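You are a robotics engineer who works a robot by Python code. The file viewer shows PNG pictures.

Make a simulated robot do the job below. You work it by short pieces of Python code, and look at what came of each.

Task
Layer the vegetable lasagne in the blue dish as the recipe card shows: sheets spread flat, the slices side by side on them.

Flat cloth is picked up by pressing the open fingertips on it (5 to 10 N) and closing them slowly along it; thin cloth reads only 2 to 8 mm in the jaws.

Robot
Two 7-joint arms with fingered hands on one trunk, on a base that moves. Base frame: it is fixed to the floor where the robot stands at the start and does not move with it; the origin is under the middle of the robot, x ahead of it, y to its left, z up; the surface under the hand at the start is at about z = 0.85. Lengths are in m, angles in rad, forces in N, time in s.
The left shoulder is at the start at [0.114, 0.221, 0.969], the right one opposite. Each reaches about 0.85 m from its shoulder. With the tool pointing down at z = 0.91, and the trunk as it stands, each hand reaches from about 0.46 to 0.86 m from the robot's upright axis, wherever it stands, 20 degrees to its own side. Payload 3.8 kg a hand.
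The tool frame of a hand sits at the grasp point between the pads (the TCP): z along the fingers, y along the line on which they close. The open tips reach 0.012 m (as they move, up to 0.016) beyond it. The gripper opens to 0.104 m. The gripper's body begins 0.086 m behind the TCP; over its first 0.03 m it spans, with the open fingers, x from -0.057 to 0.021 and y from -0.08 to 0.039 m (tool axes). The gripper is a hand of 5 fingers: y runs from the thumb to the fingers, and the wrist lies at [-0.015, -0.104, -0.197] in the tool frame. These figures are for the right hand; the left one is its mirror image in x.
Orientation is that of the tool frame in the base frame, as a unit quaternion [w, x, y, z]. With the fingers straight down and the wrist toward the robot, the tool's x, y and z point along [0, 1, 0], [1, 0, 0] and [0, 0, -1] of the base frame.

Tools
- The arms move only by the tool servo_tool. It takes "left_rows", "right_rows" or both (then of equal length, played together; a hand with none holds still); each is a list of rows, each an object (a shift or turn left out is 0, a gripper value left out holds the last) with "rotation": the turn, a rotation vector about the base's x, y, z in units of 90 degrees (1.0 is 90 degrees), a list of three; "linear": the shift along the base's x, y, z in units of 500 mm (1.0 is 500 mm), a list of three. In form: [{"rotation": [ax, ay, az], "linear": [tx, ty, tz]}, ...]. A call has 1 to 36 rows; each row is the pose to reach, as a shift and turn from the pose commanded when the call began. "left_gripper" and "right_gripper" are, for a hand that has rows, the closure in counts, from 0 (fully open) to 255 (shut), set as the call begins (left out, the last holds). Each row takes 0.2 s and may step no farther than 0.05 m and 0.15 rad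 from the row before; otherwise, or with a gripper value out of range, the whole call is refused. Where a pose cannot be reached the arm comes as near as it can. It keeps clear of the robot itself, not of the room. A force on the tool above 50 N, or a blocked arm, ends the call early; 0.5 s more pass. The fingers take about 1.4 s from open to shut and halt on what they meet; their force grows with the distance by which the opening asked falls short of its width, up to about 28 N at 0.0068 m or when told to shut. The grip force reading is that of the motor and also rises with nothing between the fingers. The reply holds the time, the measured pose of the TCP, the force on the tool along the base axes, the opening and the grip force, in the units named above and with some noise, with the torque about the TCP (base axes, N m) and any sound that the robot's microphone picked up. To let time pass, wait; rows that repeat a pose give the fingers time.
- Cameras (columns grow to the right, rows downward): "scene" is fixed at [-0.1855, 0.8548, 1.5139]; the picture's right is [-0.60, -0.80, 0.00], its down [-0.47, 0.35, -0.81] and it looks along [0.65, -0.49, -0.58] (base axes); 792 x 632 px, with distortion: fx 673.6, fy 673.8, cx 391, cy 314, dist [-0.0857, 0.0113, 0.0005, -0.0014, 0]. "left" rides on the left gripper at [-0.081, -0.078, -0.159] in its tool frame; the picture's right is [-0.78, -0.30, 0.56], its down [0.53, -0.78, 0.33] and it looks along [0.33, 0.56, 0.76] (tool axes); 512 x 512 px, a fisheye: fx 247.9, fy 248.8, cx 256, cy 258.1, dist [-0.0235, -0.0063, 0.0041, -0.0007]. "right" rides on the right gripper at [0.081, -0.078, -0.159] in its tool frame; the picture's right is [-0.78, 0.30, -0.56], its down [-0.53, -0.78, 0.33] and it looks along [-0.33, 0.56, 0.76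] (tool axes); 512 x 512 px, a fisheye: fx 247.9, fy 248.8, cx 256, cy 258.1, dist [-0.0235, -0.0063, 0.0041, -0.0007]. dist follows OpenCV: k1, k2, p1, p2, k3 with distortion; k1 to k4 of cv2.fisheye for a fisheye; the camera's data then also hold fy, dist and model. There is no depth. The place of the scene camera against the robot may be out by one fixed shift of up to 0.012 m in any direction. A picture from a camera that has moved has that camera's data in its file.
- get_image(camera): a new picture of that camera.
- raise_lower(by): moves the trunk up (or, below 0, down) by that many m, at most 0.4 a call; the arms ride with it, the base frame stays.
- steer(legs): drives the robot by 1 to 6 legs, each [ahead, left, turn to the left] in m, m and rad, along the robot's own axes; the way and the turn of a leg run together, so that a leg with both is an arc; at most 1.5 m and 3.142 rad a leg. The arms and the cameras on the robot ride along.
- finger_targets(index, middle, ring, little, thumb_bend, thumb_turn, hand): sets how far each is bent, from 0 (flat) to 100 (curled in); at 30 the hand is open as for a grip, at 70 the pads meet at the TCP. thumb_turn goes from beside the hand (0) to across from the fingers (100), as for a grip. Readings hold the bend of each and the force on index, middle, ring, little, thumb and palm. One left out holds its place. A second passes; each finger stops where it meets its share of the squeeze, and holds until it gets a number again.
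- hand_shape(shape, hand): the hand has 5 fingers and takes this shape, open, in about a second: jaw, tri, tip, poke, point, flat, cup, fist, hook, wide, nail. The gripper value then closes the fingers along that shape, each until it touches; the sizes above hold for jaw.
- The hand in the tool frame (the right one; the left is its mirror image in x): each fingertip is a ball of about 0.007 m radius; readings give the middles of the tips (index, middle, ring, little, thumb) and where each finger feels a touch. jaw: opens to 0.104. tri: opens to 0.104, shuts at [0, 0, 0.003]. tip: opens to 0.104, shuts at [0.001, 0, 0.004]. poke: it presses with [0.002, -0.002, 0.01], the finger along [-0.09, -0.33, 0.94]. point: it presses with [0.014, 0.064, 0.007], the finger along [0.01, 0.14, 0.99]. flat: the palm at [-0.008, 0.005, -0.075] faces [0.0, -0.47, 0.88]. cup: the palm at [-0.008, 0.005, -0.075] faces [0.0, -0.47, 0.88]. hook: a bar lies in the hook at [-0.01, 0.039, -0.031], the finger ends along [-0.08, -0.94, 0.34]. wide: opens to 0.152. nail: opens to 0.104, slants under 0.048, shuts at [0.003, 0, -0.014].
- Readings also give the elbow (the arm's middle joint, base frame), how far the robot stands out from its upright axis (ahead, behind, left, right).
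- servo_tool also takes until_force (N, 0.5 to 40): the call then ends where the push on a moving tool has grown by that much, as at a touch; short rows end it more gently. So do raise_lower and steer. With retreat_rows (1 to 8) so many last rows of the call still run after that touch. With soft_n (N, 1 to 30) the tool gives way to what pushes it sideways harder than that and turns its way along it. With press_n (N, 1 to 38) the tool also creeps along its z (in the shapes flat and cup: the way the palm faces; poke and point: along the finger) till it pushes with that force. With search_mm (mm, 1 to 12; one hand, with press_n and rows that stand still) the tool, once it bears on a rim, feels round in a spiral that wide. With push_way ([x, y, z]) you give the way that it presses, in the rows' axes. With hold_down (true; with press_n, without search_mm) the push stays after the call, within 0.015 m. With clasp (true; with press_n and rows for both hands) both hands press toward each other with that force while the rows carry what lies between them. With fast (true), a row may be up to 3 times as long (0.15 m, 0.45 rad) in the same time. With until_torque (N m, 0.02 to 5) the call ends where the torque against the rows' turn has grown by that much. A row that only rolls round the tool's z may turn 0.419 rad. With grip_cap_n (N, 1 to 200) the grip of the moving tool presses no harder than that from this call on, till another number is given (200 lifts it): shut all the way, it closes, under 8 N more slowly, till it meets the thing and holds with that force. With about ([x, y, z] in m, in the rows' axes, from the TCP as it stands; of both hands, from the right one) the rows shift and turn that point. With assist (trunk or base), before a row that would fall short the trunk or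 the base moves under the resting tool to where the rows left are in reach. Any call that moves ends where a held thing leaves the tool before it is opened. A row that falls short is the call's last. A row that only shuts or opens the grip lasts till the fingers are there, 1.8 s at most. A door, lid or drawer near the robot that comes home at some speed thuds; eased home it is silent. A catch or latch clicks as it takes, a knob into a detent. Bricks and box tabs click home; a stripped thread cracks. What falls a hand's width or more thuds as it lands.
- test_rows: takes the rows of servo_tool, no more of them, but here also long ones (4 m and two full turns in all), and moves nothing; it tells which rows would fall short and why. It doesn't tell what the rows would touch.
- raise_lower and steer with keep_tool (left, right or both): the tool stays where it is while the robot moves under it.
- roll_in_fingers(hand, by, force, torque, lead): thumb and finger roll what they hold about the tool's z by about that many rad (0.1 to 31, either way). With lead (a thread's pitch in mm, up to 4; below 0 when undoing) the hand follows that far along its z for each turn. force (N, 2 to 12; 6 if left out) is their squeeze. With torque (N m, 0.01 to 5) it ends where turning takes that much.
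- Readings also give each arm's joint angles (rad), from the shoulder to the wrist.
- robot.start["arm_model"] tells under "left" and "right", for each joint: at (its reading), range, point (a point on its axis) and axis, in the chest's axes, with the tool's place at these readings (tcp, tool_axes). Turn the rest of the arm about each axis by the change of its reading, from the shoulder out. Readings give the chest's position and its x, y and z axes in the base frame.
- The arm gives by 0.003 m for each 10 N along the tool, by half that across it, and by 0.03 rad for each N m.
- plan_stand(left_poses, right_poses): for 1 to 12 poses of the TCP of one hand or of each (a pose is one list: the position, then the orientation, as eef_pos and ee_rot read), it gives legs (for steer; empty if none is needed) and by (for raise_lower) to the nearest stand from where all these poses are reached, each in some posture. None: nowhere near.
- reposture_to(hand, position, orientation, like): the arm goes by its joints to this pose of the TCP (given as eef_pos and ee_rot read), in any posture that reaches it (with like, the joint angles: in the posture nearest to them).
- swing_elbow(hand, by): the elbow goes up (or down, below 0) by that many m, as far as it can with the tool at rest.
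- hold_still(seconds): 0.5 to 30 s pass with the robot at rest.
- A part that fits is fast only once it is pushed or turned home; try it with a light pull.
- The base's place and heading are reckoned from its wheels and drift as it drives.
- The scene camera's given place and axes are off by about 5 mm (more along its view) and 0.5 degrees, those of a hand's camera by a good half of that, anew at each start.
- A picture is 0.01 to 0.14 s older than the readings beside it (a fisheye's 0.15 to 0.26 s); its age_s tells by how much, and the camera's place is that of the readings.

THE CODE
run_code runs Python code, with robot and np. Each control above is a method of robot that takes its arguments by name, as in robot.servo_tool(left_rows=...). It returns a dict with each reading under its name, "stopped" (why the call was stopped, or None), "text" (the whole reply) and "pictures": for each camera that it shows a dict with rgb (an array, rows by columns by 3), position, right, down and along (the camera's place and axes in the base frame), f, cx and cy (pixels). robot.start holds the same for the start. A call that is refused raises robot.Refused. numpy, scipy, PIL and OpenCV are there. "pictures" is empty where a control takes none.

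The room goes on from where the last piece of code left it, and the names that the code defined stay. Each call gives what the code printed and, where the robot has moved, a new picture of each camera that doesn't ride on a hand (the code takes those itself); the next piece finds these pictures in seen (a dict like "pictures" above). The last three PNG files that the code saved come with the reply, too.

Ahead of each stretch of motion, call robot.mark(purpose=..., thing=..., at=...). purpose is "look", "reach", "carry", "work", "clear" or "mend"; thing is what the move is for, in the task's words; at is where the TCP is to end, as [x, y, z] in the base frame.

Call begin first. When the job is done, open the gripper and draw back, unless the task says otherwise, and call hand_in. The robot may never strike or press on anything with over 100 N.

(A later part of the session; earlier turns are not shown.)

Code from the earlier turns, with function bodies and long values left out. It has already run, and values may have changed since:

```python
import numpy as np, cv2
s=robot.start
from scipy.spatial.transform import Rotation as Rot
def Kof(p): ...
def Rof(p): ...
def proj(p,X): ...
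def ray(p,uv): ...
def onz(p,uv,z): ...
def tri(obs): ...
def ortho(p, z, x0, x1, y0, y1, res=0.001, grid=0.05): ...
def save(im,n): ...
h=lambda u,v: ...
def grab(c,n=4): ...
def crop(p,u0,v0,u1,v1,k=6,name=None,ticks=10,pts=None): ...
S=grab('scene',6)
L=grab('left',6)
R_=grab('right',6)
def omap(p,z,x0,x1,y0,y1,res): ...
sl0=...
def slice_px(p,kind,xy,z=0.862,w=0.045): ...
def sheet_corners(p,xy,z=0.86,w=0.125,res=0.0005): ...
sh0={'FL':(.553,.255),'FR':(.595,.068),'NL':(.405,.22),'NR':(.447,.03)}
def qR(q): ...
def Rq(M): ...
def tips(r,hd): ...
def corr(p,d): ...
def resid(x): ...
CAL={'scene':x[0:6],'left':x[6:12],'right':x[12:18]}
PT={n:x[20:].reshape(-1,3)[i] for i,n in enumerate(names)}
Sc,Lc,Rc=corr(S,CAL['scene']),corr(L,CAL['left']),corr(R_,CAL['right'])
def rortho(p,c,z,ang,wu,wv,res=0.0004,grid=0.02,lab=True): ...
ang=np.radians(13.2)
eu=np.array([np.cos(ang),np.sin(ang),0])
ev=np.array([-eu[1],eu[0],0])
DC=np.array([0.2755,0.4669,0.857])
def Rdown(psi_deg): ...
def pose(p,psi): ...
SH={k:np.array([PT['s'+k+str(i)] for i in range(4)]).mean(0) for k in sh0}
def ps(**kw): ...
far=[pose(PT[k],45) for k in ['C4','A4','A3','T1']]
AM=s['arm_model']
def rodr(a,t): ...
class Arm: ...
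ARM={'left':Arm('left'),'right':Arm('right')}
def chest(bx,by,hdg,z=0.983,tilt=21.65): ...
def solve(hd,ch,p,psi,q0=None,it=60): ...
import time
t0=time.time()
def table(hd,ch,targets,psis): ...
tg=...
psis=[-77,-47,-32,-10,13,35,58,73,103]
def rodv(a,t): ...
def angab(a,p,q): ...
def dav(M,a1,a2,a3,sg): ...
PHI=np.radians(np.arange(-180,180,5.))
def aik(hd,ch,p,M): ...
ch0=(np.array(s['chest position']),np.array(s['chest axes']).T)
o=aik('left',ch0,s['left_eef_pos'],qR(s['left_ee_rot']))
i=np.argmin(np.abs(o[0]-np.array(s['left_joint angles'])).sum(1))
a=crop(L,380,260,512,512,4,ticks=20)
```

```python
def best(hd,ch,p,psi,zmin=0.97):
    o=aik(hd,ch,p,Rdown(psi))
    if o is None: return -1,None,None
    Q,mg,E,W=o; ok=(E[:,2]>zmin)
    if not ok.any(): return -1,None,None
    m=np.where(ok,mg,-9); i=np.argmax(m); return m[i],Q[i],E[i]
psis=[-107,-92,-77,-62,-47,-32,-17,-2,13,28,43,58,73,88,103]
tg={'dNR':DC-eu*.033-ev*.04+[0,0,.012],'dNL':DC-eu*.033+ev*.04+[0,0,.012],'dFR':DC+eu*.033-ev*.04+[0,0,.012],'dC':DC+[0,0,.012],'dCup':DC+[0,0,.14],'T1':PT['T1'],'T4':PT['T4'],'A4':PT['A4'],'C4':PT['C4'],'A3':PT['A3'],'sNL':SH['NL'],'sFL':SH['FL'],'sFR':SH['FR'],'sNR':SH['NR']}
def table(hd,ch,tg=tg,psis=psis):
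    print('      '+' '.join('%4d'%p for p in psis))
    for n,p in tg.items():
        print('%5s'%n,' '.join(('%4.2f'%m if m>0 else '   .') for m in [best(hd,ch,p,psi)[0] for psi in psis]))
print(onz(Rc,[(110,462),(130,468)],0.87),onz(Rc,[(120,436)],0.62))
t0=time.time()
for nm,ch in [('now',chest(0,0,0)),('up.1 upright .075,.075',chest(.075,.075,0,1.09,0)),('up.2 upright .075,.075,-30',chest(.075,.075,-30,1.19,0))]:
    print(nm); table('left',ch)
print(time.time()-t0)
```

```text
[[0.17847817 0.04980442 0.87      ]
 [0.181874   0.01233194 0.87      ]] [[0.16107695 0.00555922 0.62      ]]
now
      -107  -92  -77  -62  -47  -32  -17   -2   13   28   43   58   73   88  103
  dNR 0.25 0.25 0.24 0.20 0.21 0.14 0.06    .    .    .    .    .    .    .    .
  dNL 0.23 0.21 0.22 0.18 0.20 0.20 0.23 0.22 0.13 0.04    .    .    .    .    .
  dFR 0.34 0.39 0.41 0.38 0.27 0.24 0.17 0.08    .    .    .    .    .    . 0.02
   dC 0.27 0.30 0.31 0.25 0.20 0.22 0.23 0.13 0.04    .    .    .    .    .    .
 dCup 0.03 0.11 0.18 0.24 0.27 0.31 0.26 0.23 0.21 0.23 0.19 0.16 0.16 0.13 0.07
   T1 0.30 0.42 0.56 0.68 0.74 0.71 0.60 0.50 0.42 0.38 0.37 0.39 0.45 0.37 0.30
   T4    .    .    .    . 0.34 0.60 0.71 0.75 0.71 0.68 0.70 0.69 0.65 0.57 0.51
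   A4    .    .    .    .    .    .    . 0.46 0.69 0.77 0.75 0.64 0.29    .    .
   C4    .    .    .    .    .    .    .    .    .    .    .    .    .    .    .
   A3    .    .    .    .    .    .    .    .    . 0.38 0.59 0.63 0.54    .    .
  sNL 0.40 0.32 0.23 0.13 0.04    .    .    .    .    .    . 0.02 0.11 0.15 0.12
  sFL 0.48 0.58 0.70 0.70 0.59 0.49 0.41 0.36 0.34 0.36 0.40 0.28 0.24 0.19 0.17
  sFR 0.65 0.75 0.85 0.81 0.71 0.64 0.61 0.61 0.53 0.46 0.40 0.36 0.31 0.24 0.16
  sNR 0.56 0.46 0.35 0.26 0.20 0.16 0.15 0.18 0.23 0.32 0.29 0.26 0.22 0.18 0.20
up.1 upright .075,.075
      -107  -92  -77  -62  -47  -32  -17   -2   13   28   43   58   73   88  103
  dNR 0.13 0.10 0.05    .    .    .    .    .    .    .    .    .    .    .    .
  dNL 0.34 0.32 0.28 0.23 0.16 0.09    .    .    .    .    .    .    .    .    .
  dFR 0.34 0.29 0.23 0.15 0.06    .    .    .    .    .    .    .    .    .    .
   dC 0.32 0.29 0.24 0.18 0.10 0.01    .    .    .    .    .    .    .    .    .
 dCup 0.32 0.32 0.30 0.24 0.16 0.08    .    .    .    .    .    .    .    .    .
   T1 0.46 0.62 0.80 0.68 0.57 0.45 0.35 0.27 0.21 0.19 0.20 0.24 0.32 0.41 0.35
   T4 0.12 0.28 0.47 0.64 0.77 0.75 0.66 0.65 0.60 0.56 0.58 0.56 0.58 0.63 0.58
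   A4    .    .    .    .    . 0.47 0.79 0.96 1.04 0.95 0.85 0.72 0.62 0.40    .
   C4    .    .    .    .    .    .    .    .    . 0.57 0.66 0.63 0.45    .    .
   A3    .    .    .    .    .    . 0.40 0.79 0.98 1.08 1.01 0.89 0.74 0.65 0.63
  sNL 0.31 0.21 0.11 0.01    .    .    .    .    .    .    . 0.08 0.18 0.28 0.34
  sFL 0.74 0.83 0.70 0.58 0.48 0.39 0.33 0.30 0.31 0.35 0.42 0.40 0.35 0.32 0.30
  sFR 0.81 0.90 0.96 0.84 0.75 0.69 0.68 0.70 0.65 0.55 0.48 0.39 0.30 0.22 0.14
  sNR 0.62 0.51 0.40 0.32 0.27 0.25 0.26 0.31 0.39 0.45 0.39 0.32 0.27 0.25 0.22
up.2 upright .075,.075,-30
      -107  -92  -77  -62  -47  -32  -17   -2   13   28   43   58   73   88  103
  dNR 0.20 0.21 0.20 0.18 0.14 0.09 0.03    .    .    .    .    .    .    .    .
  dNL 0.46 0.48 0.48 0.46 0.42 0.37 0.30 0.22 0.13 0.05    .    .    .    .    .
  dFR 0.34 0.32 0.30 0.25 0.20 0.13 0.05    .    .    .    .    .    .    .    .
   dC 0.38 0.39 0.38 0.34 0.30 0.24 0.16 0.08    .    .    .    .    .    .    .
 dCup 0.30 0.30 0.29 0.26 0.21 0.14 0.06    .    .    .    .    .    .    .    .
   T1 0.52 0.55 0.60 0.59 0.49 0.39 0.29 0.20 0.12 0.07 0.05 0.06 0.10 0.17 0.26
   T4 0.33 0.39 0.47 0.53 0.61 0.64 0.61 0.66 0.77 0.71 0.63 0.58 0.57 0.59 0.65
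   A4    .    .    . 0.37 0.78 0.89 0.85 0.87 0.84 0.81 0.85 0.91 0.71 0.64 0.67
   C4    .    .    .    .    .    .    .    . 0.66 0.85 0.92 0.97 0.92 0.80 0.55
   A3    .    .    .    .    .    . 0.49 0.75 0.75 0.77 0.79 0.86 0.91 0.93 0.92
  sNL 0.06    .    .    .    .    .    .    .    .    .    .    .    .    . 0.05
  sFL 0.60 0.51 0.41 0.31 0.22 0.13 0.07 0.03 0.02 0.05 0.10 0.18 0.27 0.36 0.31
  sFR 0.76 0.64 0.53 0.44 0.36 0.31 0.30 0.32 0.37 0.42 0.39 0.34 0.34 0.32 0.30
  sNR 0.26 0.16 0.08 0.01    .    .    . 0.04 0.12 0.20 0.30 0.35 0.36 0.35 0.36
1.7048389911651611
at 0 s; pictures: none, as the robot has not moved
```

```python
import itertools
def score(ch,dpsi=-47,zmin=0.97):
    ms=[]
    for k,psi in [('C4',43),('A4',28),('A3',50)]:
        m=best('left',ch,PT[k]+[0,0,0.0],psi,zmin)[0]; ms.append(m-0.3)
        if m<0.3: return -1,ms
    for k,psi in [('dNR',dpsi),('dC',-77),('sNL',-77),('sNR',-77),('dCup',-77),('dCup',dpsi)]:
        m=best('left',ch,tg[k],psi,zmin)[0]; ms.append(m)
        if m<0: return -1,ms
    return min(ms),ms
res=[];t0=time.time()
for (z,tilt) in [(0.983,21.65),(1.02,0),(1.09,0),(1.15,0),(1.2,0),(1.09,21.65),(1.15,21.65)]:
    rr=[]
    for u in [-0.02,0,0.02,0.04,0.06,0.08]:
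        if tilt>0 and z<1.0 and u>0.04: continue
        for v in np.arange(-0.03,0.2,0.03):
            for hd_ in [-40,-30,-20,-10,0,13]:
                b=u*eu+v*ev; sc,ms=score(chest(b[0],b[1],hd_,z,tilt))
                if sc>0: rr.append((round(sc,2),u,round(v,2),hd_,np.round(ms,2).tolist()))
    rr.sort(reverse=True); print(z,tilt,len(rr)); [print('   ',r) for r in rr[:4]]
print(time.time()-t0)
```

```text
0.983 21.65 7
    (np.float64(0.07), 0.04, np.float64(0.03), 0, [0.24, 0.46, 0.5, 0.07, 0.22, 0.08, 0.29, 0.17, 0.22])
    (np.float64(0.05), 0.02, np.float64(0.06), -10, [0.36, 0.44, 0.51, 0.06, 0.2, 0.05, 0.25, 0.08, 0.06])
    (np.float64(0.05), 0.02, np.float64(0.03), -10, [0.09, 0.45, 0.53, 0.16, 0.18, 0.05, 0.19, 0.05, 0.08])
    (np.float64(0.05), 0, np.float64(0.06), -10, [0.05, 0.45, 0.53, 0.09, 0.18, 0.11, 0.31, 0.12, 0.15])
1.02 0 7
    (np.float64(0.04), 0.02, np.float64(0.06), -30, [0.07, 0.6, 0.72, 0.1, 0.38, 0.04, 0.2, 0.16, 0.21])
    (np.float64(0.03), 0.08, np.float64(0.0), -10, [0.05, 0.57, 0.6, 0.12, 0.42, 0.03, 0.17, 0.19, 0.24])
    (np.float64(0.03), 0, np.float64(0.09), -40, [0.03, 0.63, 0.71, 0.12, 0.35, 0.04, 0.19, 0.15, 0.2])
    (np.float64(0.02), 0.08, np.float64(0.03), -10, [0.35, 0.53, 0.59, 0.02, 0.32, 0.03, 0.24, 0.18, 0.22])
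1.09 0 9
    (np.float64(0.04), 0.06, np.float64(0.03), -10, [0.04, 0.68, 0.71, 0.04, 0.36, 0.09, 0.29, 0.31, 0.29])
    (np.float64(0.03), 0.02, np.float64(0.06), -30, [0.11, 0.63, 0.66, 0.09, 0.4, 0.03, 0.19, 0.29, 0.33])
    (np.float64(0.03), 0, np.float64(0.09), -30, [0.05, 0.67, 0.68, 0.03, 0.35, 0.1, 0.31, 0.32, 0.27])
    (np.float64(0.03), 0, np.float64(0.09), -40, [0.07, 0.63, 0.63, 0.11, 0.41, 0.03, 0.18, 0.26, 0.28])
1.15 0 10
    (np.float64(0.06), 0.08, np.float64(0.03), -10, [0.29, 0.78, 0.67, 0.06, 0.35, 0.06, 0.27, 0.32, 0.2])
    (np.float64(0.05), 0.04, np.float64(0.06), -20, [0.21, 0.78, 0.66, 0.05, 0.36, 0.09, 0.31, 0.33, 0.2])
    (np.float64(0.05), 0, np.float64(0.12), -40, [0.28, 0.57, 0.55, 0.05, 0.35, 0.07, 0.28, 0.32, 0.2])
    (np.float64(0.04), 0.02, np.float64(0.09), -30, [0.3, 0.77, 0.62, 0.04, 0.34, 0.07, 0.29, 0.31, 0.19])
1.2 0 30
    (np.float64(0.13), 0.08, np.float64(0.03), -10, [0.14, 0.8, 0.74, 0.13, 0.41, 0.13, 0.33, 0.31, 0.19])
    (np.float64(0.12), 0, np.float64(0.12), -40, [0.12, 0.63, 0.57, 0.12, 0.41, 0.14, 0.34, 0.31, 0.18])
    (np.float64(0.11), 0.02, np.float64(0.09), -30, [0.15, 0.79, 0.64, 0.11, 0.4, 0.14, 0.35, 0.3, 0.17])
    (np.float64(0.1), 0.06, np.float64(0.06), -20, [0.34, 0.86, 0.61, 0.1, 0.37, 0.1, 0.31, 0.27, 0.15])
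1.09 21.65 6
    (np.float64(0.04), -0.02, np.float64(0.09), -20, [0.25, 0.66, 0.68, 0.04, 0.34, 0.04, 0.23, 0.15, 0.24])
    (np.float64(0.03), 0.04, np.float64(0.0), 0, [0.09, 0.67, 0.71, 0.11, 0.36, 0.03, 0.17, 0.2, 0.22])
    (np.float64(0.03), 0.02, np.float64(0.03), 0, [0.03, 0.67, 0.66, 0.04, 0.36, 0.09, 0.29, 0.27, 0.27])
    (np.float64(0.02), 0, np.float64(0.06), -10, [0.23, 0.66, 0.66, 0.02, 0.34, 0.05, 0.26, 0.16, 0.26])
1.15 21.65 10
    (np.float64(0.07), -0.02, np.float64(0.09), -20, [0.18, 0.78, 0.67, 0.07, 0.37, 0.07, 0.26, 0.23, 0.24])
    (np.float64(0.06), 0, np.float64(0.06), -10, [0.16, 0.75, 0.76, 0.06, 0.36, 0.08, 0.29, 0.24, 0.23])
    (np.float64(0.04), 0.08, np.float64(0.0), 13, [0.23, 0.71, 0.78, 0.04, 0.35, 0.07, 0.28, 0.34, 0.21])
    (np.float64(0.04), 0.04, np.float64(0.03), 0, [0.31, 0.73, 0.77, 0.04, 0.34, 0.05, 0.26, 0.27, 0.21])
11.516087532043457
at 0 s; pictures: none, as the robot has not moved
```

```python
print('legs',onz(Sc,[(589,540),(603,540)],0.0))
for (z,tilt) in [(1.2,0),(1.24,0),(1.28,0),(1.32,0),(1.24,21.65)]:
    rr=[]
    for u in [-0.02,0,0.02,0.04,0.06,0.08]:
        for v in np.arange(-0.03,0.25,0.03):
            for hd_ in [-40,-30,-20,-10,0,13]:
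                b=u*eu+v*ev; sc,ms=score(chest(b[0],b[1],hd_,z,tilt))
                if sc>0: rr.append((float(round(sc,2)),u,float(round(v,2)),hd_,np.round(ms,2).tolist()))
    rr.sort(reverse=True); print(z,tilt,len(rr)); [print('   ',r) for r in rr[:7]]
```

```text
legs [[ 0.36316667 -0.2230777   0.        ]
 [ 0.33986598 -0.25300188  0.        ]]
1.2 0 30
    (0.13, 0.08, 0.03, -10, [0.14, 0.8, 0.74, 0.13, 0.41, 0.13, 0.33, 0.31, 0.19])
    (0.12, 0, 0.12, -40, [0.12, 0.63, 0.57, 0.12, 0.41, 0.14, 0.34, 0.31, 0.18])
    (0.11, 0.02, 0.09, -30, [0.15, 0.79, 0.64, 0.11, 0.4, 0.14, 0.35, 0.3, 0.17])
    (0.1, 0.06, 0.06, -20, [0.34, 0.86, 0.61, 0.1, 0.37, 0.1, 0.31, 0.27, 0.15])
    (0.09, 0.04, 0.06, -30, [0.17, 0.68, 0.61, 0.18, 0.46, 0.09, 0.24, 0.36, 0.25])
    (0.09, 0.02, 0.09, -40, [0.15, 0.58, 0.54, 0.19, 0.47, 0.09, 0.23, 0.37, 0.26])
    (0.08, 0.04, 0.09, -30, [0.41, 0.72, 0.61, 0.09, 0.36, 0.08, 0.3, 0.26, 0.14])
1.24 0 37
    (0.17, 0.06, 0.06, -20, [0.18, 0.8, 0.68, 0.18, 0.44, 0.18, 0.38, 0.28, 0.17])
    (0.16, 0.04, 0.09, -30, [0.27, 0.84, 0.64, 0.17, 0.43, 0.16, 0.37, 0.27, 0.16])
    (0.16, 0.02, 0.12, -40, [0.25, 0.64, 0.59, 0.18, 0.44, 0.16, 0.36, 0.28, 0.17])
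    (0.13, 0.08, 0.03, -20, [0.19, 0.89, 0.67, 0.24, 0.5, 0.13, 0.27, 0.35, 0.24])
    (0.12, 0.08, 0.06, -20, [0.42, 0.9, 0.63, 0.16, 0.41, 0.12, 0.33, 0.25, 0.14])
    (0.11, 0.08, 0.06, -10, [0.22, 0.75, 0.78, 0.12, 0.39, 0.21, 0.46, 0.23, 0.11])
    (0.11, 0.06, 0.06, -30, [0.28, 0.68, 0.62, 0.24, 0.49, 0.11, 0.26, 0.33, 0.23])
1.28 0 28
    (0.17, 0.08, 0.06, -20, [0.24, 0.83, 0.71, 0.25, 0.49, 0.22, 0.42, 0.28, 0.17])
    (0.17, 0.04, 0.12, -40, [0.31, 0.68, 0.66, 0.25, 0.49, 0.2, 0.4, 0.27, 0.17])
    (0.16, 0.06, 0.09, -30, [0.32, 0.85, 0.67, 0.24, 0.48, 0.2, 0.4, 0.26, 0.16])
    (0.15, 0.08, 0.06, -30, [0.32, 0.69, 0.68, 0.32, 0.54, 0.15, 0.3, 0.33, 0.24])
    (0.15, 0.06, 0.12, -40, [0.49, 0.64, 0.62, 0.24, 0.46, 0.15, 0.35, 0.24, 0.15])
    (0.15, 0.06, 0.09, -40, [0.3, 0.64, 0.66, 0.33, 0.55, 0.15, 0.29, 0.34, 0.26])
    (0.14, 0.08, 0.09, -30, [0.51, 0.73, 0.63, 0.23, 0.45, 0.15, 0.36, 0.23, 0.14])
1.32 0 24
    (0.22, 0.08, 0.09, -40, [0.3, 0.64, 0.63, 0.42, 0.62, 0.22, 0.36, 0.36, 0.29])
    (0.2, 0.06, 0.12, -40, [0.31, 0.71, 0.63, 0.35, 0.56, 0.26, 0.45, 0.29, 0.2])
    (0.19, 0.08, 0.12, -40, [0.49, 0.64, 0.56, 0.34, 0.53, 0.22, 0.41, 0.26, 0.19])
    (0.19, 0.08, 0.09, -30, [0.33, 0.87, 0.67, 0.34, 0.55, 0.26, 0.46, 0.28, 0.19])
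    (0.13, 0.08, 0.09, -20, [0.22, 0.74, 0.75, 0.29, 0.51, 0.33, 0.58, 0.24, 0.13])
    (0.13, 0.04, 0.15, -40, [0.29, 0.78, 0.64, 0.29, 0.5, 0.31, 0.56, 0.23, 0.13])
    (0.12, 0.06, 0.12, -30, [0.3, 0.78, 0.69, 0.28, 0.5, 0.32, 0.57, 0.22, 0.12])
1.24 21.65 60
    (0.15, 0.02, 0.06, -10, [0.17, 0.81, 0.75, 0.16, 0.43, 0.15, 0.35, 0.3, 0.18])
    (0.14, 0, 0.09, -20, [0.19, 0.83, 0.75, 0.17, 0.44, 0.14, 0.32, 0.31, 0.19])
    (0.12, 0.06, 0.03, 0, [0.31, 0.86, 0.8, 0.15, 0.41, 0.12, 0.33, 0.28, 0.16])
    (0.12, -0.02, 0.15, -30, [0.32, 0.85, 0.67, 0.12, 0.39, 0.15, 0.37, 0.25, 0.13])
    (0.12, -0.02, 0.12, -20, [0.14, 0.73, 0.75, 0.12, 0.4, 0.2, 0.44, 0.26, 0.13])
    (0.11, 0, 0.09, -10, [0.11, 0.71, 0.74, 0.11, 0.39, 0.22, 0.47, 0.25, 0.12])
    (0.11, -0.02, 0.18, -40, [0.37, 0.71, 0.62, 0.14, 0.4, 0.11, 0.32, 0.26, 0.15])
at 0 s; pictures: none, as the robot has not moved
```

```python
def brief(r,hd='left'):
    print('t',r['time_s'],'stop',r['stopped'],'pos',r[hd+'_eef_pos'],'F',r[hd+'_wrist_force'],'w',r[hd+'_grip_width'],'gf',r[hd+'_grasp_force'],'ff',r[hd+'_finger forces'],'elbow',r[hd+'_elbow'],'q',r[hd+'_joint angles'])
robot.mark(purpose='reach',thing='pasta sheet',at=[float(v) for v in SH['NL']+[0,0,0.011]])
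r=robot.raise_lower(by=0.26,keep_tool='left')
print(r['text'])
```

```text
time_s: 4.5
left_eef_pos: [0.3328, 0.3852, 1.1846]
left_ee_rot: [-0.001, 0.707, 0.707, -0.001]
left_wrist_force: [-0.4, -0.4, -0.4]
left_wrist_torque: [-0.01, 0.0, 0.0]
left_grip_width: 0.1035
left_grasp_force: 0.1
left_shape: jaw
left_bend: [30.0, 30.0, 30.0, 30.0, 30.0, 97.0]
left_finger forces: [0.0, 0.0, 0.1, 0.1, 0.0, 0.1]
left_fingertips: [[-0.0059, 0.059, 0.0034], [0.0111, 0.0596, 0.0036], [0.0276, 0.0605, 0.0], [0.0428, 0.057, -0.019], [0.0007, -0.0599, 0.0029]]
left_joint angles: [0.122, 0.942, 0.719, 2.34, 1.216, -1.962, 0.314]
left_elbow: [0.0578, 0.4669, 1.1108]
right_eef_pos: [0.4624, 0.0435, 1.4176]
right_ee_rot: [-0.001, 0.707, 0.708, 0.002]
right_wrist_force: [0.0, 0.1, 0.1]
right_wrist_torque: [0.02, 0.0, -0.04]
right_grip_width: 0.1038
right_grasp_force: 0.0
right_shape: jaw
right_bend: [30.0, 30.0, 30.0, 30.0, 30.0, 97.0]
right_finger forces: [0.0, 0.0, 0.1, 0.1, 0.1, 0.1]
right_fingertips: [[0.0064, 0.058, 0.003], [-0.0108, 0.0583, 0.0041], [-0.0282, 0.0585, -0.0006], [-0.0427, 0.0563, -0.0191], [0.0, -0.0588, 0.002]]
right_joint angles: [2.271, 0.143, -1.34, 1.192, -1.642, 1.787, -2.098]
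right_elbow: [0.2532, -0.2361, 1.4469]
trunk travel left (down, up): [-0.335, 0.121]
robot x, y, heading: [-0.0022, 0.0009, 0.001]
stands out: [0.538, 0.319, 0.542, 0.307]
chest position: [-0.0174, 0.0003, 1.2639]
chest axes: [[0.9992, 0.0, -0.0409], [0.0, 1.0, -0.0001], [0.0409, 0.0001, 0.9992]]
at 4 s; pictures: scene
```

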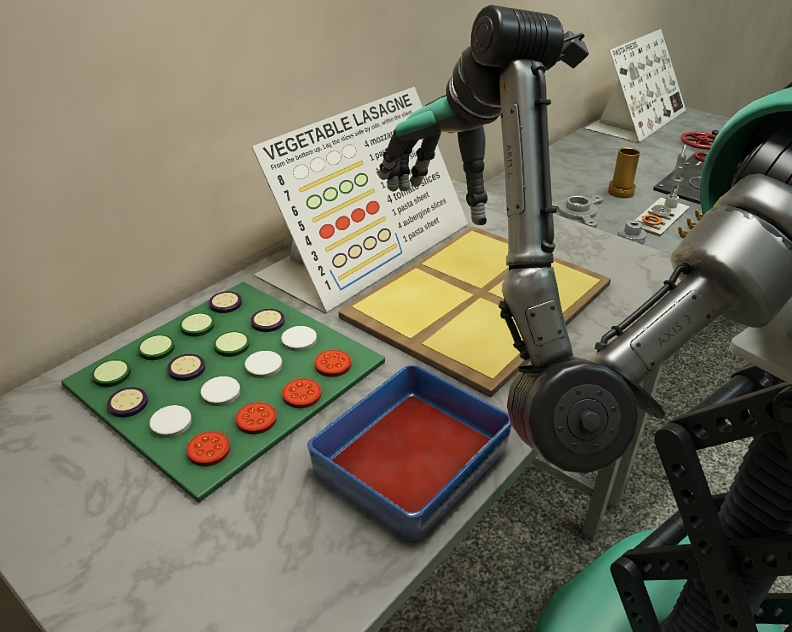

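```python
def chest2(bx,by,hdg):
    Rz=rodr([0,0,1],np.radians(hdg)); return np.array([bx,by,0])+Rz@np.array([-0.0152,0,1.2639]),Rz@rodr([0,1,0],0.0409)
def chest_of(r): return np.array(r['chest position']),np.array(r['chest axes']).T
Sn=corr(grab('scene',3),CAL['scene'])
for uv in [(657,440),(612,565),(672,440),(731,345)]:
    rr=ray(Sn,uv)[0]; t=(0.105-Sn['position'][1])/rr[1]; print(uv,(Sn['position']+t*rr).round(3))
rr=[]
for u in [0.04,0.06,0.07,0.08,0.09,0.10]:
    for v in np.arange(0.02,0.2,0.015):
        for hd_ in [-40,-35,-30,-25,-20,-15,-10]:
            b=u*eu+v*ev; sc,ms=score(chest2(b[0],b[1],hd_))
            if sc>0: rr.append((float(round(sc,2)),u,float(round(v,3)),hd_,np.round(ms,2).tolist()))
rr.sort(reverse=True); [print('   ',q) for q in rr[:25]]
```

```text
(657, 440) [0.131 0.105 0.78 ]
(612, 565) [0.135 0.105 0.452]
(672, 440) [0.109 0.105 0.798]
(731, 345) [0.077 0.105 0.997]
    (0.18, 0.1, 0.035, -15, [0.19, 0.82, 0.73, 0.23, 0.48, 0.19, 0.39, 0.29, 0.18])
    (0.17, 0.08, 0.05, -25, [0.24, 0.87, 0.68, 0.25, 0.49, 0.17, 0.34, 0.31, 0.2])
    (0.17, 0.07, 0.065, -25, [0.23, 0.83, 0.68, 0.21, 0.46, 0.19, 0.4, 0.28, 0.17])
    (0.17, 0.04, 0.095, -40, [0.17, 0.68, 0.65, 0.25, 0.5, 0.18, 0.35, 0.32, 0.21])
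    (0.16, 0.1, 0.02, -20, [0.16, 0.88, 0.71, 0.29, 0.54, 0.16, 0.3, 0.35, 0.26])
    (0.16, 0.09, 0.05, -20, [0.29, 0.86, 0.69, 0.21, 0.46, 0.18, 0.38, 0.27, 0.16])
    (0.16, 0.09, 0.035, -20, [0.16, 0.84, 0.72, 0.26, 0.51, 0.18, 0.35, 0.32, 0.21])
    (0.16, 0.07, 0.065, -30, [0.29, 0.79, 0.66, 0.24, 0.48, 0.16, 0.34, 0.3, 0.2])
    (0.16, 0.06, 0.08, -30, [0.28, 0.85, 0.66, 0.21, 0.46, 0.19, 0.39, 0.27, 0.16])
    (0.16, 0.06, 0.065, -35, [0.18, 0.68, 0.66, 0.29, 0.53, 0.16, 0.3, 0.34, 0.25])
    (0.16, 0.04, 0.11, -40, [0.3, 0.67, 0.63, 0.21, 0.46, 0.18, 0.38, 0.27, 0.16])
    (0.16, 0.04, 0.095, -35, [0.16, 0.78, 0.66, 0.22, 0.47, 0.21, 0.41, 0.28, 0.17])
    (0.15, 0.1, 0.05, -20, [0.4, 0.92, 0.66, 0.21, 0.44, 0.15, 0.36, 0.25, 0.15])
    (0.15, 0.1, 0.035, -20, [0.3, 0.9, 0.69, 0.25, 0.49, 0.15, 0.33, 0.3, 0.2])
    (0.15, 0.09, 0.05, -15, [0.17, 0.77, 0.74, 0.2, 0.45, 0.22, 0.44, 0.26, 0.15])
    (0.15, 0.09, 0.035, -25, [0.24, 0.87, 0.68, 0.28, 0.52, 0.15, 0.29, 0.34, 0.24])
    (0.15, 0.08, 0.065, -25, [0.35, 0.89, 0.66, 0.21, 0.45, 0.17, 0.37, 0.26, 0.15])
    (0.15, 0.07, 0.08, -30, [0.39, 0.82, 0.64, 0.2, 0.44, 0.16, 0.37, 0.25, 0.15])
    (0.15, 0.07, 0.05, -30, [0.15, 0.76, 0.67, 0.29, 0.53, 0.16, 0.31, 0.35, 0.25])
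    (0.15, 0.06, 0.08, -35, [0.31, 0.69, 0.64, 0.24, 0.48, 0.15, 0.33, 0.29, 0.19])
    (0.15, 0.06, 0.065, -30, [0.15, 0.83, 0.68, 0.25, 0.5, 0.19, 0.36, 0.31, 0.21])
    (0.14, 0.09, 0.065, -25, [0.45, 0.91, 0.63, 0.2, 0.43, 0.14, 0.35, 0.24, 0.14])
    (0.14, 0.09, 0.05, -25, [0.36, 0.9, 0.65, 0.24, 0.48, 0.14, 0.32, 0.29, 0.19])
    (0.14, 0.08, 0.05, -20, [0.14, 0.79, 0.71, 0.22, 0.48, 0.21, 0.41, 0.29, 0.18])
    (0.14, 0.08, 0.05, -30, [0.29, 0.7, 0.65, 0.28, 0.52, 0.14, 0.28, 0.33, 0.24])
at 4 s; pictures: none, as the robot has not moved
```

```python
b=0.06*eu+0.085*ev; th=np.radians(-32)
d=b[:2]-np.array([-0.0022,0.0009]); leg=rodr([0,0,1],-th/2)[:2,:2]@d/(np.sin(th/2)/(th/2))
print(b,leg,score(chest2(b[0],b[1],-32)))
r=robot.steer(legs=[[float(leg[0]),float(leg[1]),float(th)]])
print(r['text'])
L1=grab('left',4); R1=grab('right',4)
save(cv2.resize(L1['rgb'],None,fx=2,fy=2,interpolation=cv2.INTER_CUBIC),'a.png'); save(cv2.resize(R1['rgb'],None,fx=2,fy=2,interpolation=cv2.INTER_CUBIC),'b.png')
```

```text
[0.03900491 0.09645526 0.        ] [0.01344416 0.10456497] (np.float64(0.1549294643327488), [np.float64(0.3326365669775951), np.float64(0.7932810273613982), np.float64(0.6446131254996119), np.float64(0.20721555446053896), np.float64(0.45048460431325266), np.float64(0.17164850418316435), np.float64(0.3773914731845118), np.float64(0.2603089595484822), np.float64(0.1549294643327488)])
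time_s: 7.0
left_eef_pos: [0.5274, 0.2459, 1.1848]
left_ee_rot: [0.0, 0.876, 0.482, 0.0]
left_wrist_force: [0.3, 0.1, 0.2]
left_wrist_torque: [-0.01, -0.03, 0.04]
left_grip_width: 0.1035
left_grasp_force: 0.0
left_shape: jaw
left_bend: [30.0, 30.0, 30.0, 30.0, 30.0, 97.0]
left_finger forces: [0.1, 0.0, 0.0, 0.0, 0.0, 0.0]
left_fingertips: [[-0.0059, 0.059, 0.0034], [0.0111, 0.0596, 0.0036], [0.0276, 0.0605, 0.0], [0.0428, 0.057, -0.019], [0.0007, -0.0599, 0.0029]]
left_joint angles: [0.124, 0.946, 0.721, 2.34, 1.218, -1.962, 0.314]
left_elbow: [0.3417, 0.4644, 1.108]
right_eef_pos: [0.4555, -0.1106, 1.4174]
right_ee_rot: [-0.001, 0.875, 0.484, 0.001]
right_wrist_force: [0.5, 0.2, -0.3]
right_wrist_torque: [-0.02, 0.01, 0.02]
right_grip_width: 0.1038
right_grasp_force: 0.0
right_shape: jaw
right_bend: [30.0, 30.0, 30.0, 30.0, 30.0, 97.0]
right_finger forces: [0.0, 0.0, 0.0, 0.0, 0.1, 0.1]
right_fingertips: [[0.0064, 0.058, 0.003], [-0.0108, 0.0583, 0.0041], [-0.0282, 0.0585, -0.0006], [-0.0427, 0.0563, -0.0191], [0.0, -0.0588, 0.002]]
right_joint angles: [2.272, 0.143, -1.34, 1.19, -1.642, 1.787, -2.098]
right_elbow: [0.1301, -0.2343, 1.4461]
trunk travel left (down, up): [-0.334, 0.122]
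robot x, y, heading: [0.0389, 0.0968, -0.563]
stands out: [0.538, 0.371, 0.543, 0.348]
chest position: [0.026, 0.1071, 1.2632]
chest axes: [[0.8451, -0.533, -0.041], [0.5335, 0.8458, -0.0007], [0.035, -0.0213, 0.9992]]
at 7 s; pictures: scene, a.png, b.png
```

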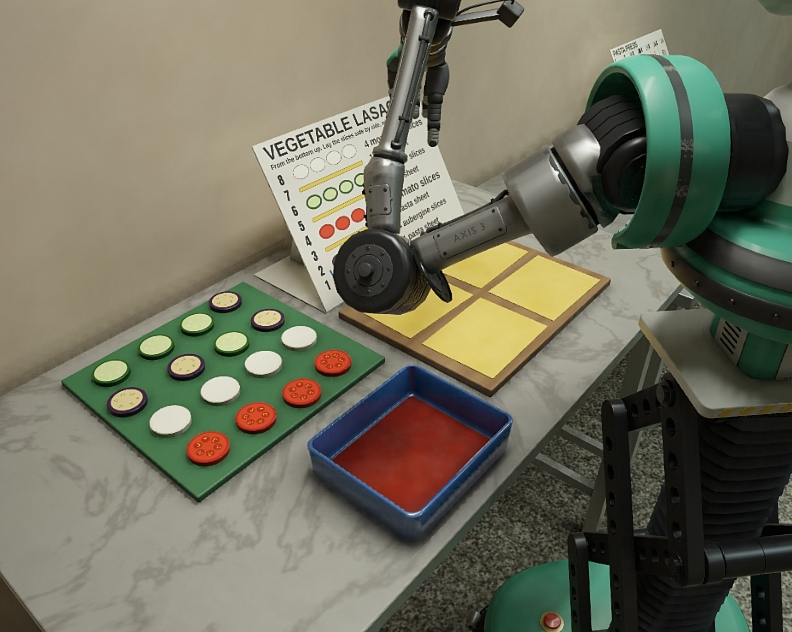

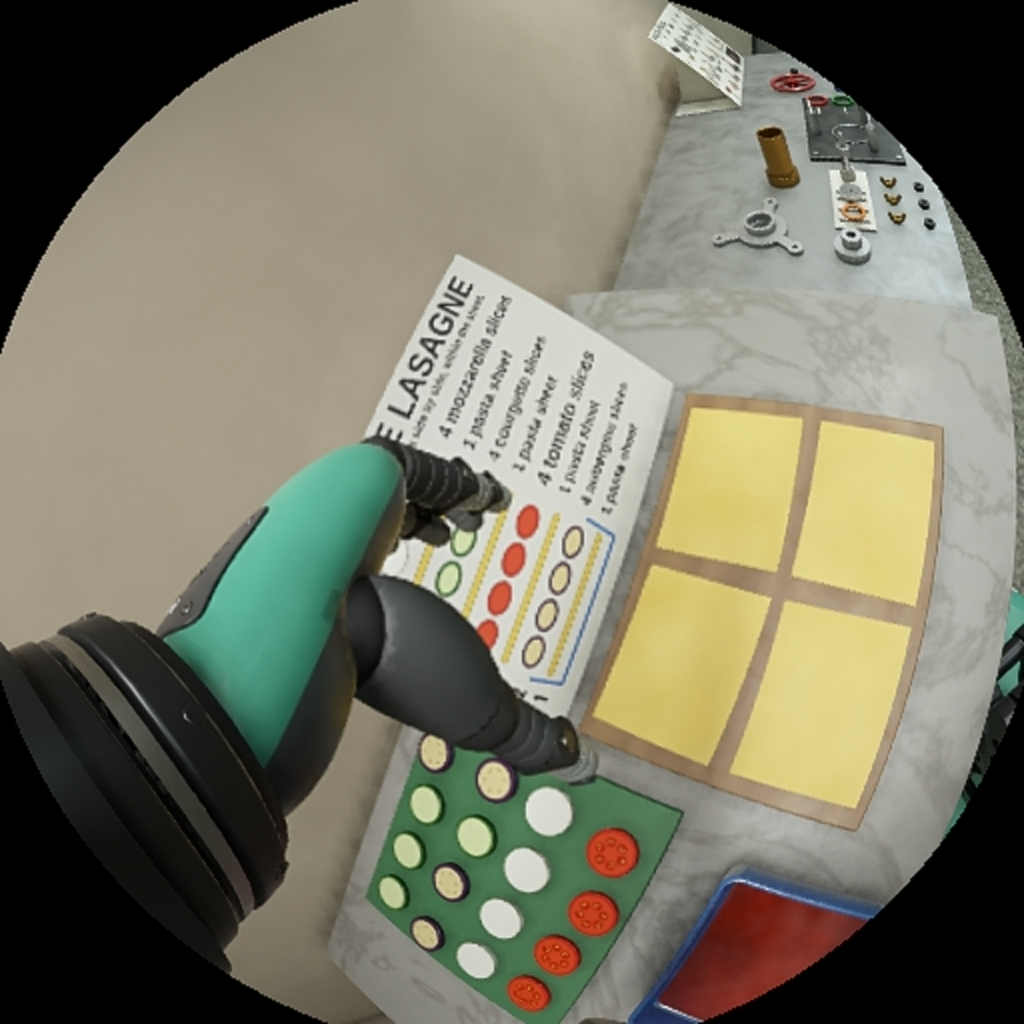

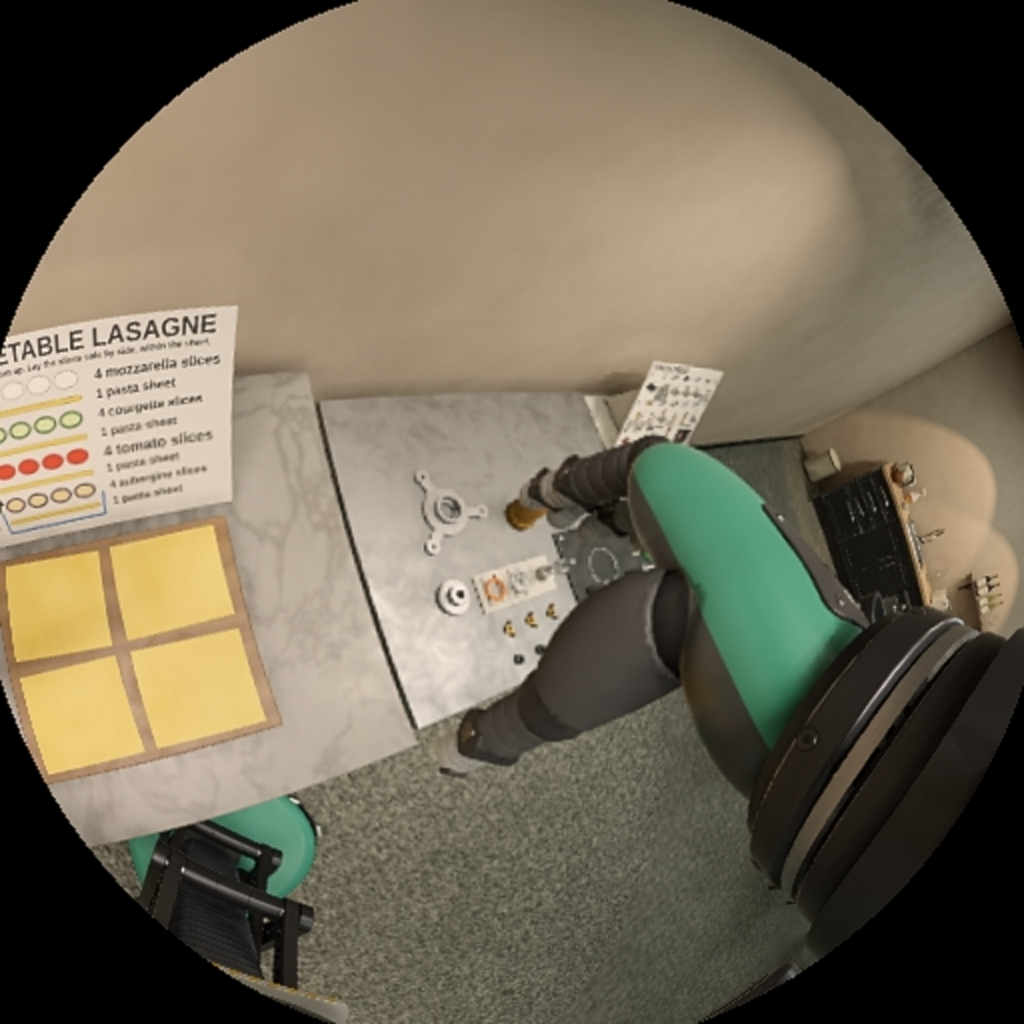

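```python
L1c=corr(L1,CAL['left']); R1c=corr(R1,CAL['right'])
ZP=0.8676; ZS=0.8707
for k in sh0:
    q=sheet_corners(L1c,SH[k],ZP); q0=np.array([PT['s'+k+str(i)] for i in range(4)]); print('L',k,((q-q0)[:,:2]*1000).round(1).tolist())
for k in ['FR','NR']:
    q=sheet_corners(R1c,SH[k],ZP); q0=np.array([PT['s'+k+str(i)] for i in range(4)]); print('R',k,((q-q0)[:,:2]*1000).round(1).tolist())
for k in sl0:
    q=slice_px(L1c,k[0],PT[k],ZS); print(k,((q[1]-PT[k])[:2]*1000).round(1),round(q[2],4))
last=r
CH=chest_of(r)
table('left',CH)
```

```text
L FL [[-0.1, -2.9], [-1.6, -4.5], [-0.1, -5.2], [1.3, -4.0]]
L FR [[-1.6, -3.0], [-2.2, -5.0], [-1.2, -5.3], [-0.2, -3.8]]
L NL [[-1.0, -2.5], [-1.5, -3.1], [-0.2, -3.8], [0.5, -2.3]]
L NR [[-2.2, -2.2], [-2.6, -3.3], [-1.1, -3.6], [-1.3, -2.0]]
R FR [[-3.0, -3.6], [-2.6, -4.6], [-1.8, -5.2], [-1.3, -3.8]]
R NR [[-3.3, -2.3], [-2.9, -3.2], [-1.6, -3.5], [-2.1, -1.1]]
T1 [ 1.5 -4. ] 0.0537
T2 [ 2.1 -4. ] 0.0539
T3 [ 2.7 -4. ] 0.0537
T4 [ 3.5 -4. ] 0.0539
M1 [ 1.3 -4.6] 0.0552
M2 [ 2.  -4.5] 0.0551
M3 [ 2.8 -4.4] 0.0551
M4 [ 3.3 -4.3] 0.0553
A1 [ 1.4 -5. ] 0.045
C1 [ 1.9 -4.5] 0.0487
A2 [ 2.7 -4.6] 0.0446
A3 [ 3.2 -3.9] 0.0445
A4 [ 1.3 -5.2] 0.0444
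C2 [ 2.  -5.4] 0.0489
C3 [ 2.5 -4.9] 0.0489
C4 [ 3.2 -4.7] 0.0485
      -107  -92  -77  -62  -47  -32  -17   -2   13   28   43   58   73   88  103
  dNR 0.31 0.30 0.28 0.24 0.20 0.15 0.09 0.03    .    .    .    .    .    .    .
  dNL 0.53 0.53 0.52 0.49 0.44 0.38 0.31 0.24 0.16 0.09 0.03    .    .    .    .
  dFR 0.46 0.43 0.39 0.34 0.28 0.21 0.14 0.07 0.00    .    .    .    .    . 0.01
   dC 0.48 0.47 0.44 0.40 0.35 0.28 0.21 0.14 0.07 0.00    .    .    .    .    .
 dCup 0.29 0.28 0.25 0.21 0.15 0.07    .    .    .    .    .    .    .    .    .
   T1 0.72 0.66 0.60 0.55 0.57 0.53 0.44 0.36 0.30 0.26 0.26 0.28 0.33 0.41 0.50
   T4 0.32 0.41 0.50 0.63 0.73 0.76 0.70 0.69 0.65 0.65 0.65 0.64 0.64 0.65 0.67
   A4    .    .    .    .    . 0.65 0.90 1.05 1.07 1.05 1.13 1.00 0.84 0.77 0.38
   C4    .    .    .    .    .    .    .    .    . 0.54 0.66 0.66 0.55    .    .
   A3    .    .    .    .    .    .    . 0.63 0.88 0.95 0.95 0.96 0.96 0.96 0.83
  sNL 0.32 0.24 0.17 0.09 0.03    .    .    .    . 0.00 0.06 0.13 0.20 0.28 0.33
  sFL 0.87 0.77 0.66 0.56 0.46 0.39 0.33 0.30 0.30 0.33 0.39 0.40 0.40 0.36 0.33
  sFR 1.10 0.97 0.85 0.74 0.67 0.62 0.60 0.62 0.64 0.53 0.49 0.43 0.39 0.37 0.35
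  sNR 0.56 0.46 0.38 0.31 0.27 0.26 0.28 0.33 0.40 0.39 0.36 0.37 0.36 0.39 0.38
at 7 s; pictures: none, as the robot has not moved
```

```python
A_=[];B_=[]
for k in sh0:
    q=sheet_corners(L1c,SH[k],ZP); A_+= [PT['s'+k+str(i)][:2] for i in range(4)]; B_+=list(q[:,:2])
for k in sl0: A_.append(PT[k][:2]); B_.append(slice_px(L1c,k[0],PT[k],ZS)[1][:2])
A_=np.array(A_);B_=np.array(B_); a0,b0=A_.mean(0),B_.mean(0); H=(A_-a0).T@(B_-b0); dth=np.arctan2(H[0,1]-H[1,0],H[0,0]+H[1,1])
RD=rodr([0,0,1],dth); TD=np.r_[b0-RD[:2,:2]@a0,0]; print(dth,TD,np.abs(A_@RD[:2,:2].T+TD[:2]-B_).max())
W={k:RD@v+TD for k,v in PT.items()}; SHW={k:RD@v+TD for k,v in SH.items()}; DCW=RD@DC+TD
angW=ang+dth; EU=RD@eu; EV=RD@ev; EZ=np.array([0,0,1.])
SHA={'FL':10.9,'FR':14.0,'NL':13.9,'NR':11.85}; SHA={k:v+np.degrees(dth) for k,v in SHA.items()}
def cam(c,n=3):
    p=corr(grab(c,n),CAL[c])
    if c=='scene':
        p['position']=RD@p['position']+TD
        for k in ['right','down','along']: p[k]=RD@p[k]
    return p
def cur(): return np.array(last['left_eef_pos']),qR(last['left_ee_rot'])
def yaw_of(M): return np.degrees(np.arctan2(M[1,1],M[0,1]))
def to_rows(poses):
    p0,M0=cur()
    return [{'linear':[float(v) for v in (np.array(p)-p0)/0.5],'rotation':[float(v) for v in Rot.from_matrix(M@M0.T).as_rotvec()/(np.pi/2)]} for p,M in poses]
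def smooth(t): t=np.clip(t,0,1); return t*t*(3-2*t)
def timed(P,Ms,vmax=0.045,wmax=0.14,acc=0.02,v0=0.015,v1=0.008):
    """dense path -> rows with eased start and end"""
    P=np.array(P); dl=np.linalg.norm(np.diff(P,axis=0),axis=1)
    da=np.array([np.linalg.norm(Rot.from_matrix(Ms[i+1]@Ms[i].T).as_rotvec()) for i in range(len(Ms)-1)])
    ds=np.maximum(dl,da*vmax/wmax)+1e-9; sm=np.cumsum(ds)-ds/2; Lt=ds.sum()
    v=np.minimum(vmax,np.minimum(np.sqrt(v0**2+2*acc*sm),np.sqrt(v1**2+2*acc*0.5*(Lt-sm))))
    T=np.r_[0,np.cumsum(ds/v)]; n=max(1,int(np.ceil(T[-1]))); out=[]
    for t in np.arange(1,n+1)*T[-1]/n:
        f=np.interp(t,T,np.arange(len(T))); i=min(int(f),len(T)-2); w=f-i
        out.append((P[i]*(1-w)+P[i+1]*w,Rot.from_rotvec(w*Rot.from_matrix(Ms[i+1]@Ms[i].T).as_rotvec()).as_matrix()@Ms[i]))
    return out
def bez(ctrl,n=200):
    from scipy.special import comb
    ctrl=np.array(ctrl,float); k=len(ctrl)-1; t=np.linspace(0,1,n)[:,None]
    return sum(comb(k,i)*t**i*(1-t)**(k-i)*ctrl[i] for i in range(k+1))
def plan(ctrl,M1,r0=0.0,r1=0.9,**kw):
    p0,M0=cur(); P=bez([p0]+list(ctrl)); sl=np.r_[0,np.cumsum(np.linalg.norm(np.diff(P,axis=0),axis=1))]; sl/=max(sl[-1],1e-9)
    rv=Rot.from_matrix(M1@M0.T).as_rotvec(); f=np.clip((sl-r0)/(r1-r0),0,1); f=0.5*f+0.5*smooth(f)
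    return timed(P,[Rot.from_rotvec(rv*a).as_matrix()@M0 for a in f],**kw)
def servo(poses=None,rows=None,quiet=False,**kw):
    global last
    rows=to_rows(poses) if rows is None else rows
    last=robot.servo_tool(left_rows=rows,**kw)
    ex=[l for l in last['text'].split('\n') if not l.startswith(('left_','right_','time_s','trunk','robot x','stands','chest'))]
    if not quiet: brief(last)
    if ex: print('   >>',ex)
    return last
def test(poses): print(len(poses),robot.test_rows(left_rows=to_rows(poses))['text'])
def still(n): return [{'linear':[0,0,0]} for i in range(n)]
def rel(ds): return [{'linear':[float(v)/0.5 for v in d]} for d in ds]
def fl(p): return [float(v) for v in p]
def sheet_target(k):
    psi=SHA[k]-90; M=Rdown(psi); return SHW[k]-0.002*M[:,0],M
pS,MS=sheet_target('FL')
pl=plan([[pS[0],pS[1],1.05],[pS[0],pS[1],0.892]],MS,r1=0.8)
test(pl)
robot.mark(purpose='reach',thing='pasta sheet',at=fl([pS[0],pS[1],0.878]))
servo(pl)
print(yaw_of(cur()[1]),pS,last['chest position'])
L2=cam('left')
save(np.hstack([cv2.resize(L2['rgb'],None,fx=1.5,fy=1.5,interpolation=cv2.INTER_CUBIC),rortho(L2,SHW['FL'],ZP,angW,0.1536,0.13)[:768]]),'a.png')
```

```text
-0.007293254302837093 [-1.95724223e-03 -6.73816093e-05  0.00000000e+00] 0.0010320786635625093
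10 every row is in reach
left fingertips at the last pose, as now bent (base frame): [[0.551, 0.189, 0.889], [0.568, 0.191, 0.888], [0.585, 0.193, 0.892], [0.599, 0.199, 0.911], [0.535, 0.305, 0.89]]
t 9.6 stop None pos [0.5466, 0.247, 0.8913] F [0.0, 0.6, -0.2] w 0.1035 gf 0.1 ff [0.0, 0.0, 0.0, 0.1, 0.0, 0.0] elbow [0.2345, 0.4557, 1.0395] q [-0.302, 0.634, 0.497, 1.901, 1.264, -1.428, -0.981]
   >> ["left joints allow a turn about the tool's z of: [2.618, -2.269]"]
-79.33116232690544 [0.54652    0.24679894 0.86760037] [0.0261, 0.107, 1.2631]
at 10 s; pictures: scene, a.png
```

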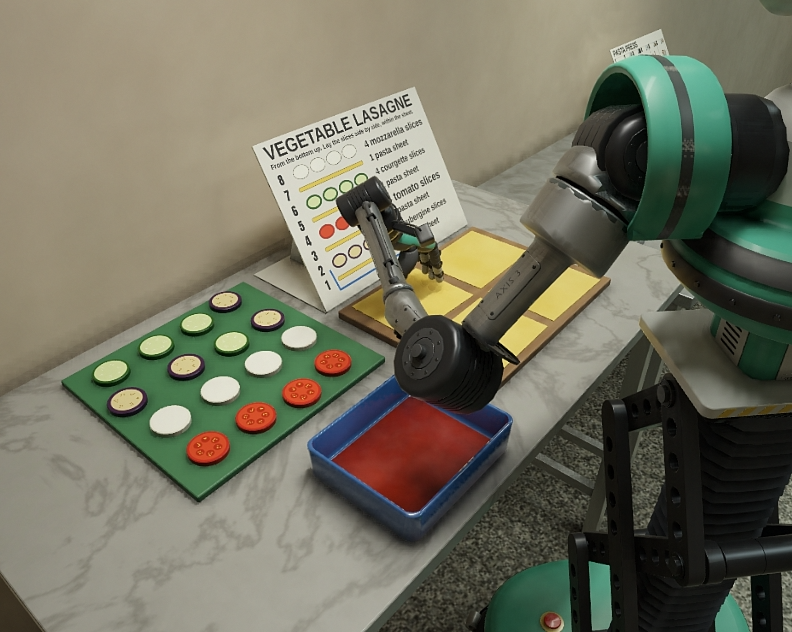

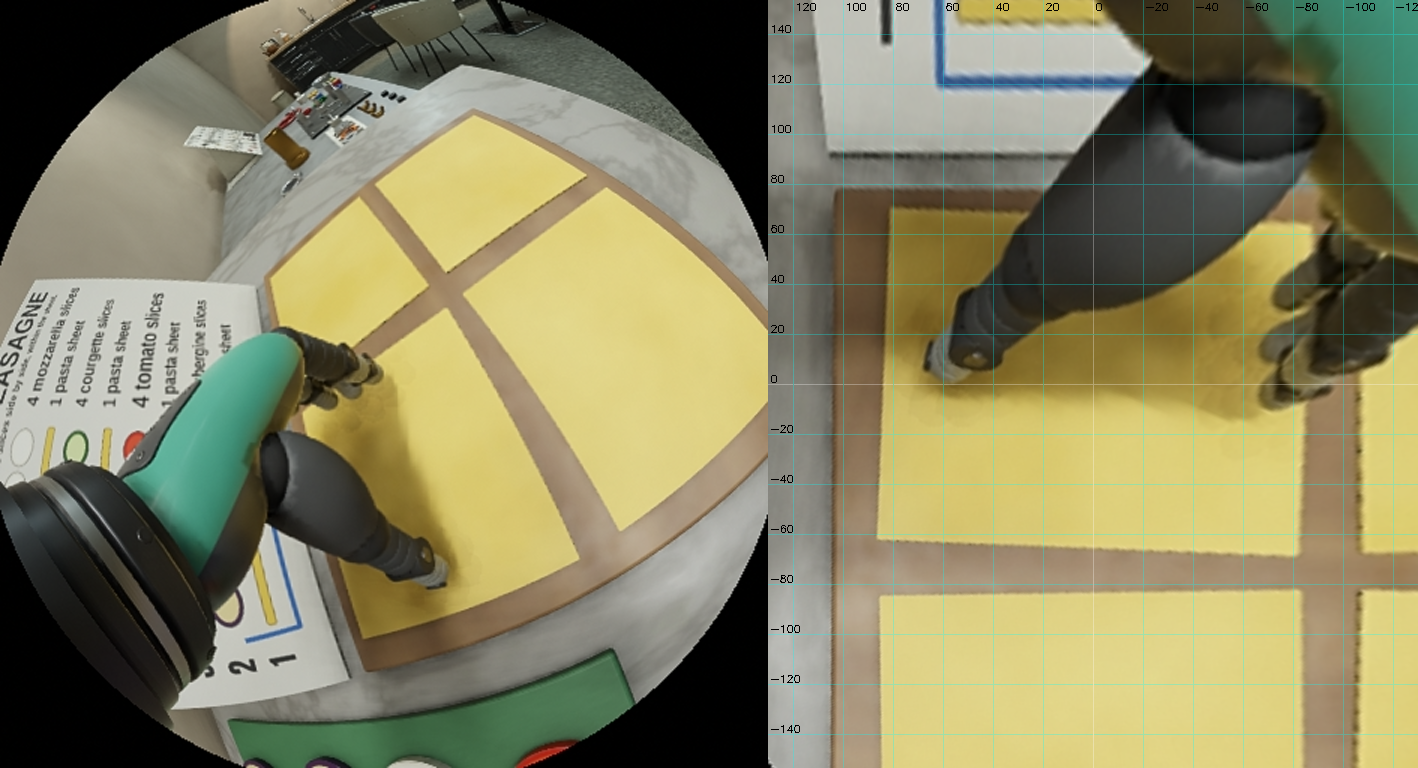

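```python
servo(rows=rel([[0,0,-0.008],[0,0,-0.011],[0,0,-0.011],[0,0,-0.011],[0,0,-0.011],[0,0,-0.011]]),press_n=6)
print(last['text'][:900])
```

```text
t 11.2 stop None pos [0.5451, 0.2458, 0.8774] F [0.1, 0.7, 5.6] w 0.1036 gf 0.1 ff [0.0, 0.1, 0.0, 0.1, 0.0, 0.1] elbow [0.2289, 0.4544, 1.0377] q [-0.305, 0.616, 0.482, 1.873, 1.258, -1.396, -1.018]
   >> ["left joints allow a turn about the tool's z of: [2.618, -1.92]"]
time_s: 11.2
left_eef_pos: [0.5451, 0.2458, 0.8774]
left_ee_rot: [0.005, 0.996, 0.092, 0.003]
left_wrist_force: [0.1, 0.7, 5.6]
left_mean force: [-0.47, 1.05, 6.39]
left_wrist_torque: [-0.29, -0.09, 0.0]
left_grip_width: 0.1036
left_grasp_force: 0.1
left_shape: jaw
left_bend: [30.0, 30.0, 30.0, 30.0, 30.0, 97.0]
left_finger forces: [0.0, 0.1, 0.0, 0.1, 0.0, 0.1]
left_fingertips: [[-0.0059, 0.059, 0.0034], [0.0111, 0.0596, 0.0036], [0.0276, 0.0605, 0.0], [0.0428, 0.057, -0.019], [-0.0003, -0.0601, 0.0021]]
left_joint angles: [-0.305, 0.616, 0.482, 1.873, 1.258, -1.396, -1.018]
left_elbow: [0.2289, 0.4544, 1.0377]
right_eef_pos: [0.4543, -0.113, 1.4191]
right_ee_rot: [-0.001, 0.875, 0.484, 0.002]
right_wrist_force: [-0.5, -0.5, -0.7]
right_mean force: [0.07, 0.01, -0.04]
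right_wrist_torque: [0.0, -0.01, -0.03]
right_grip_width: 0.1038
right_grasp_force: 0.1
right_shape: jaw
right_bend: [30
at 11 s; pictures: scene
```

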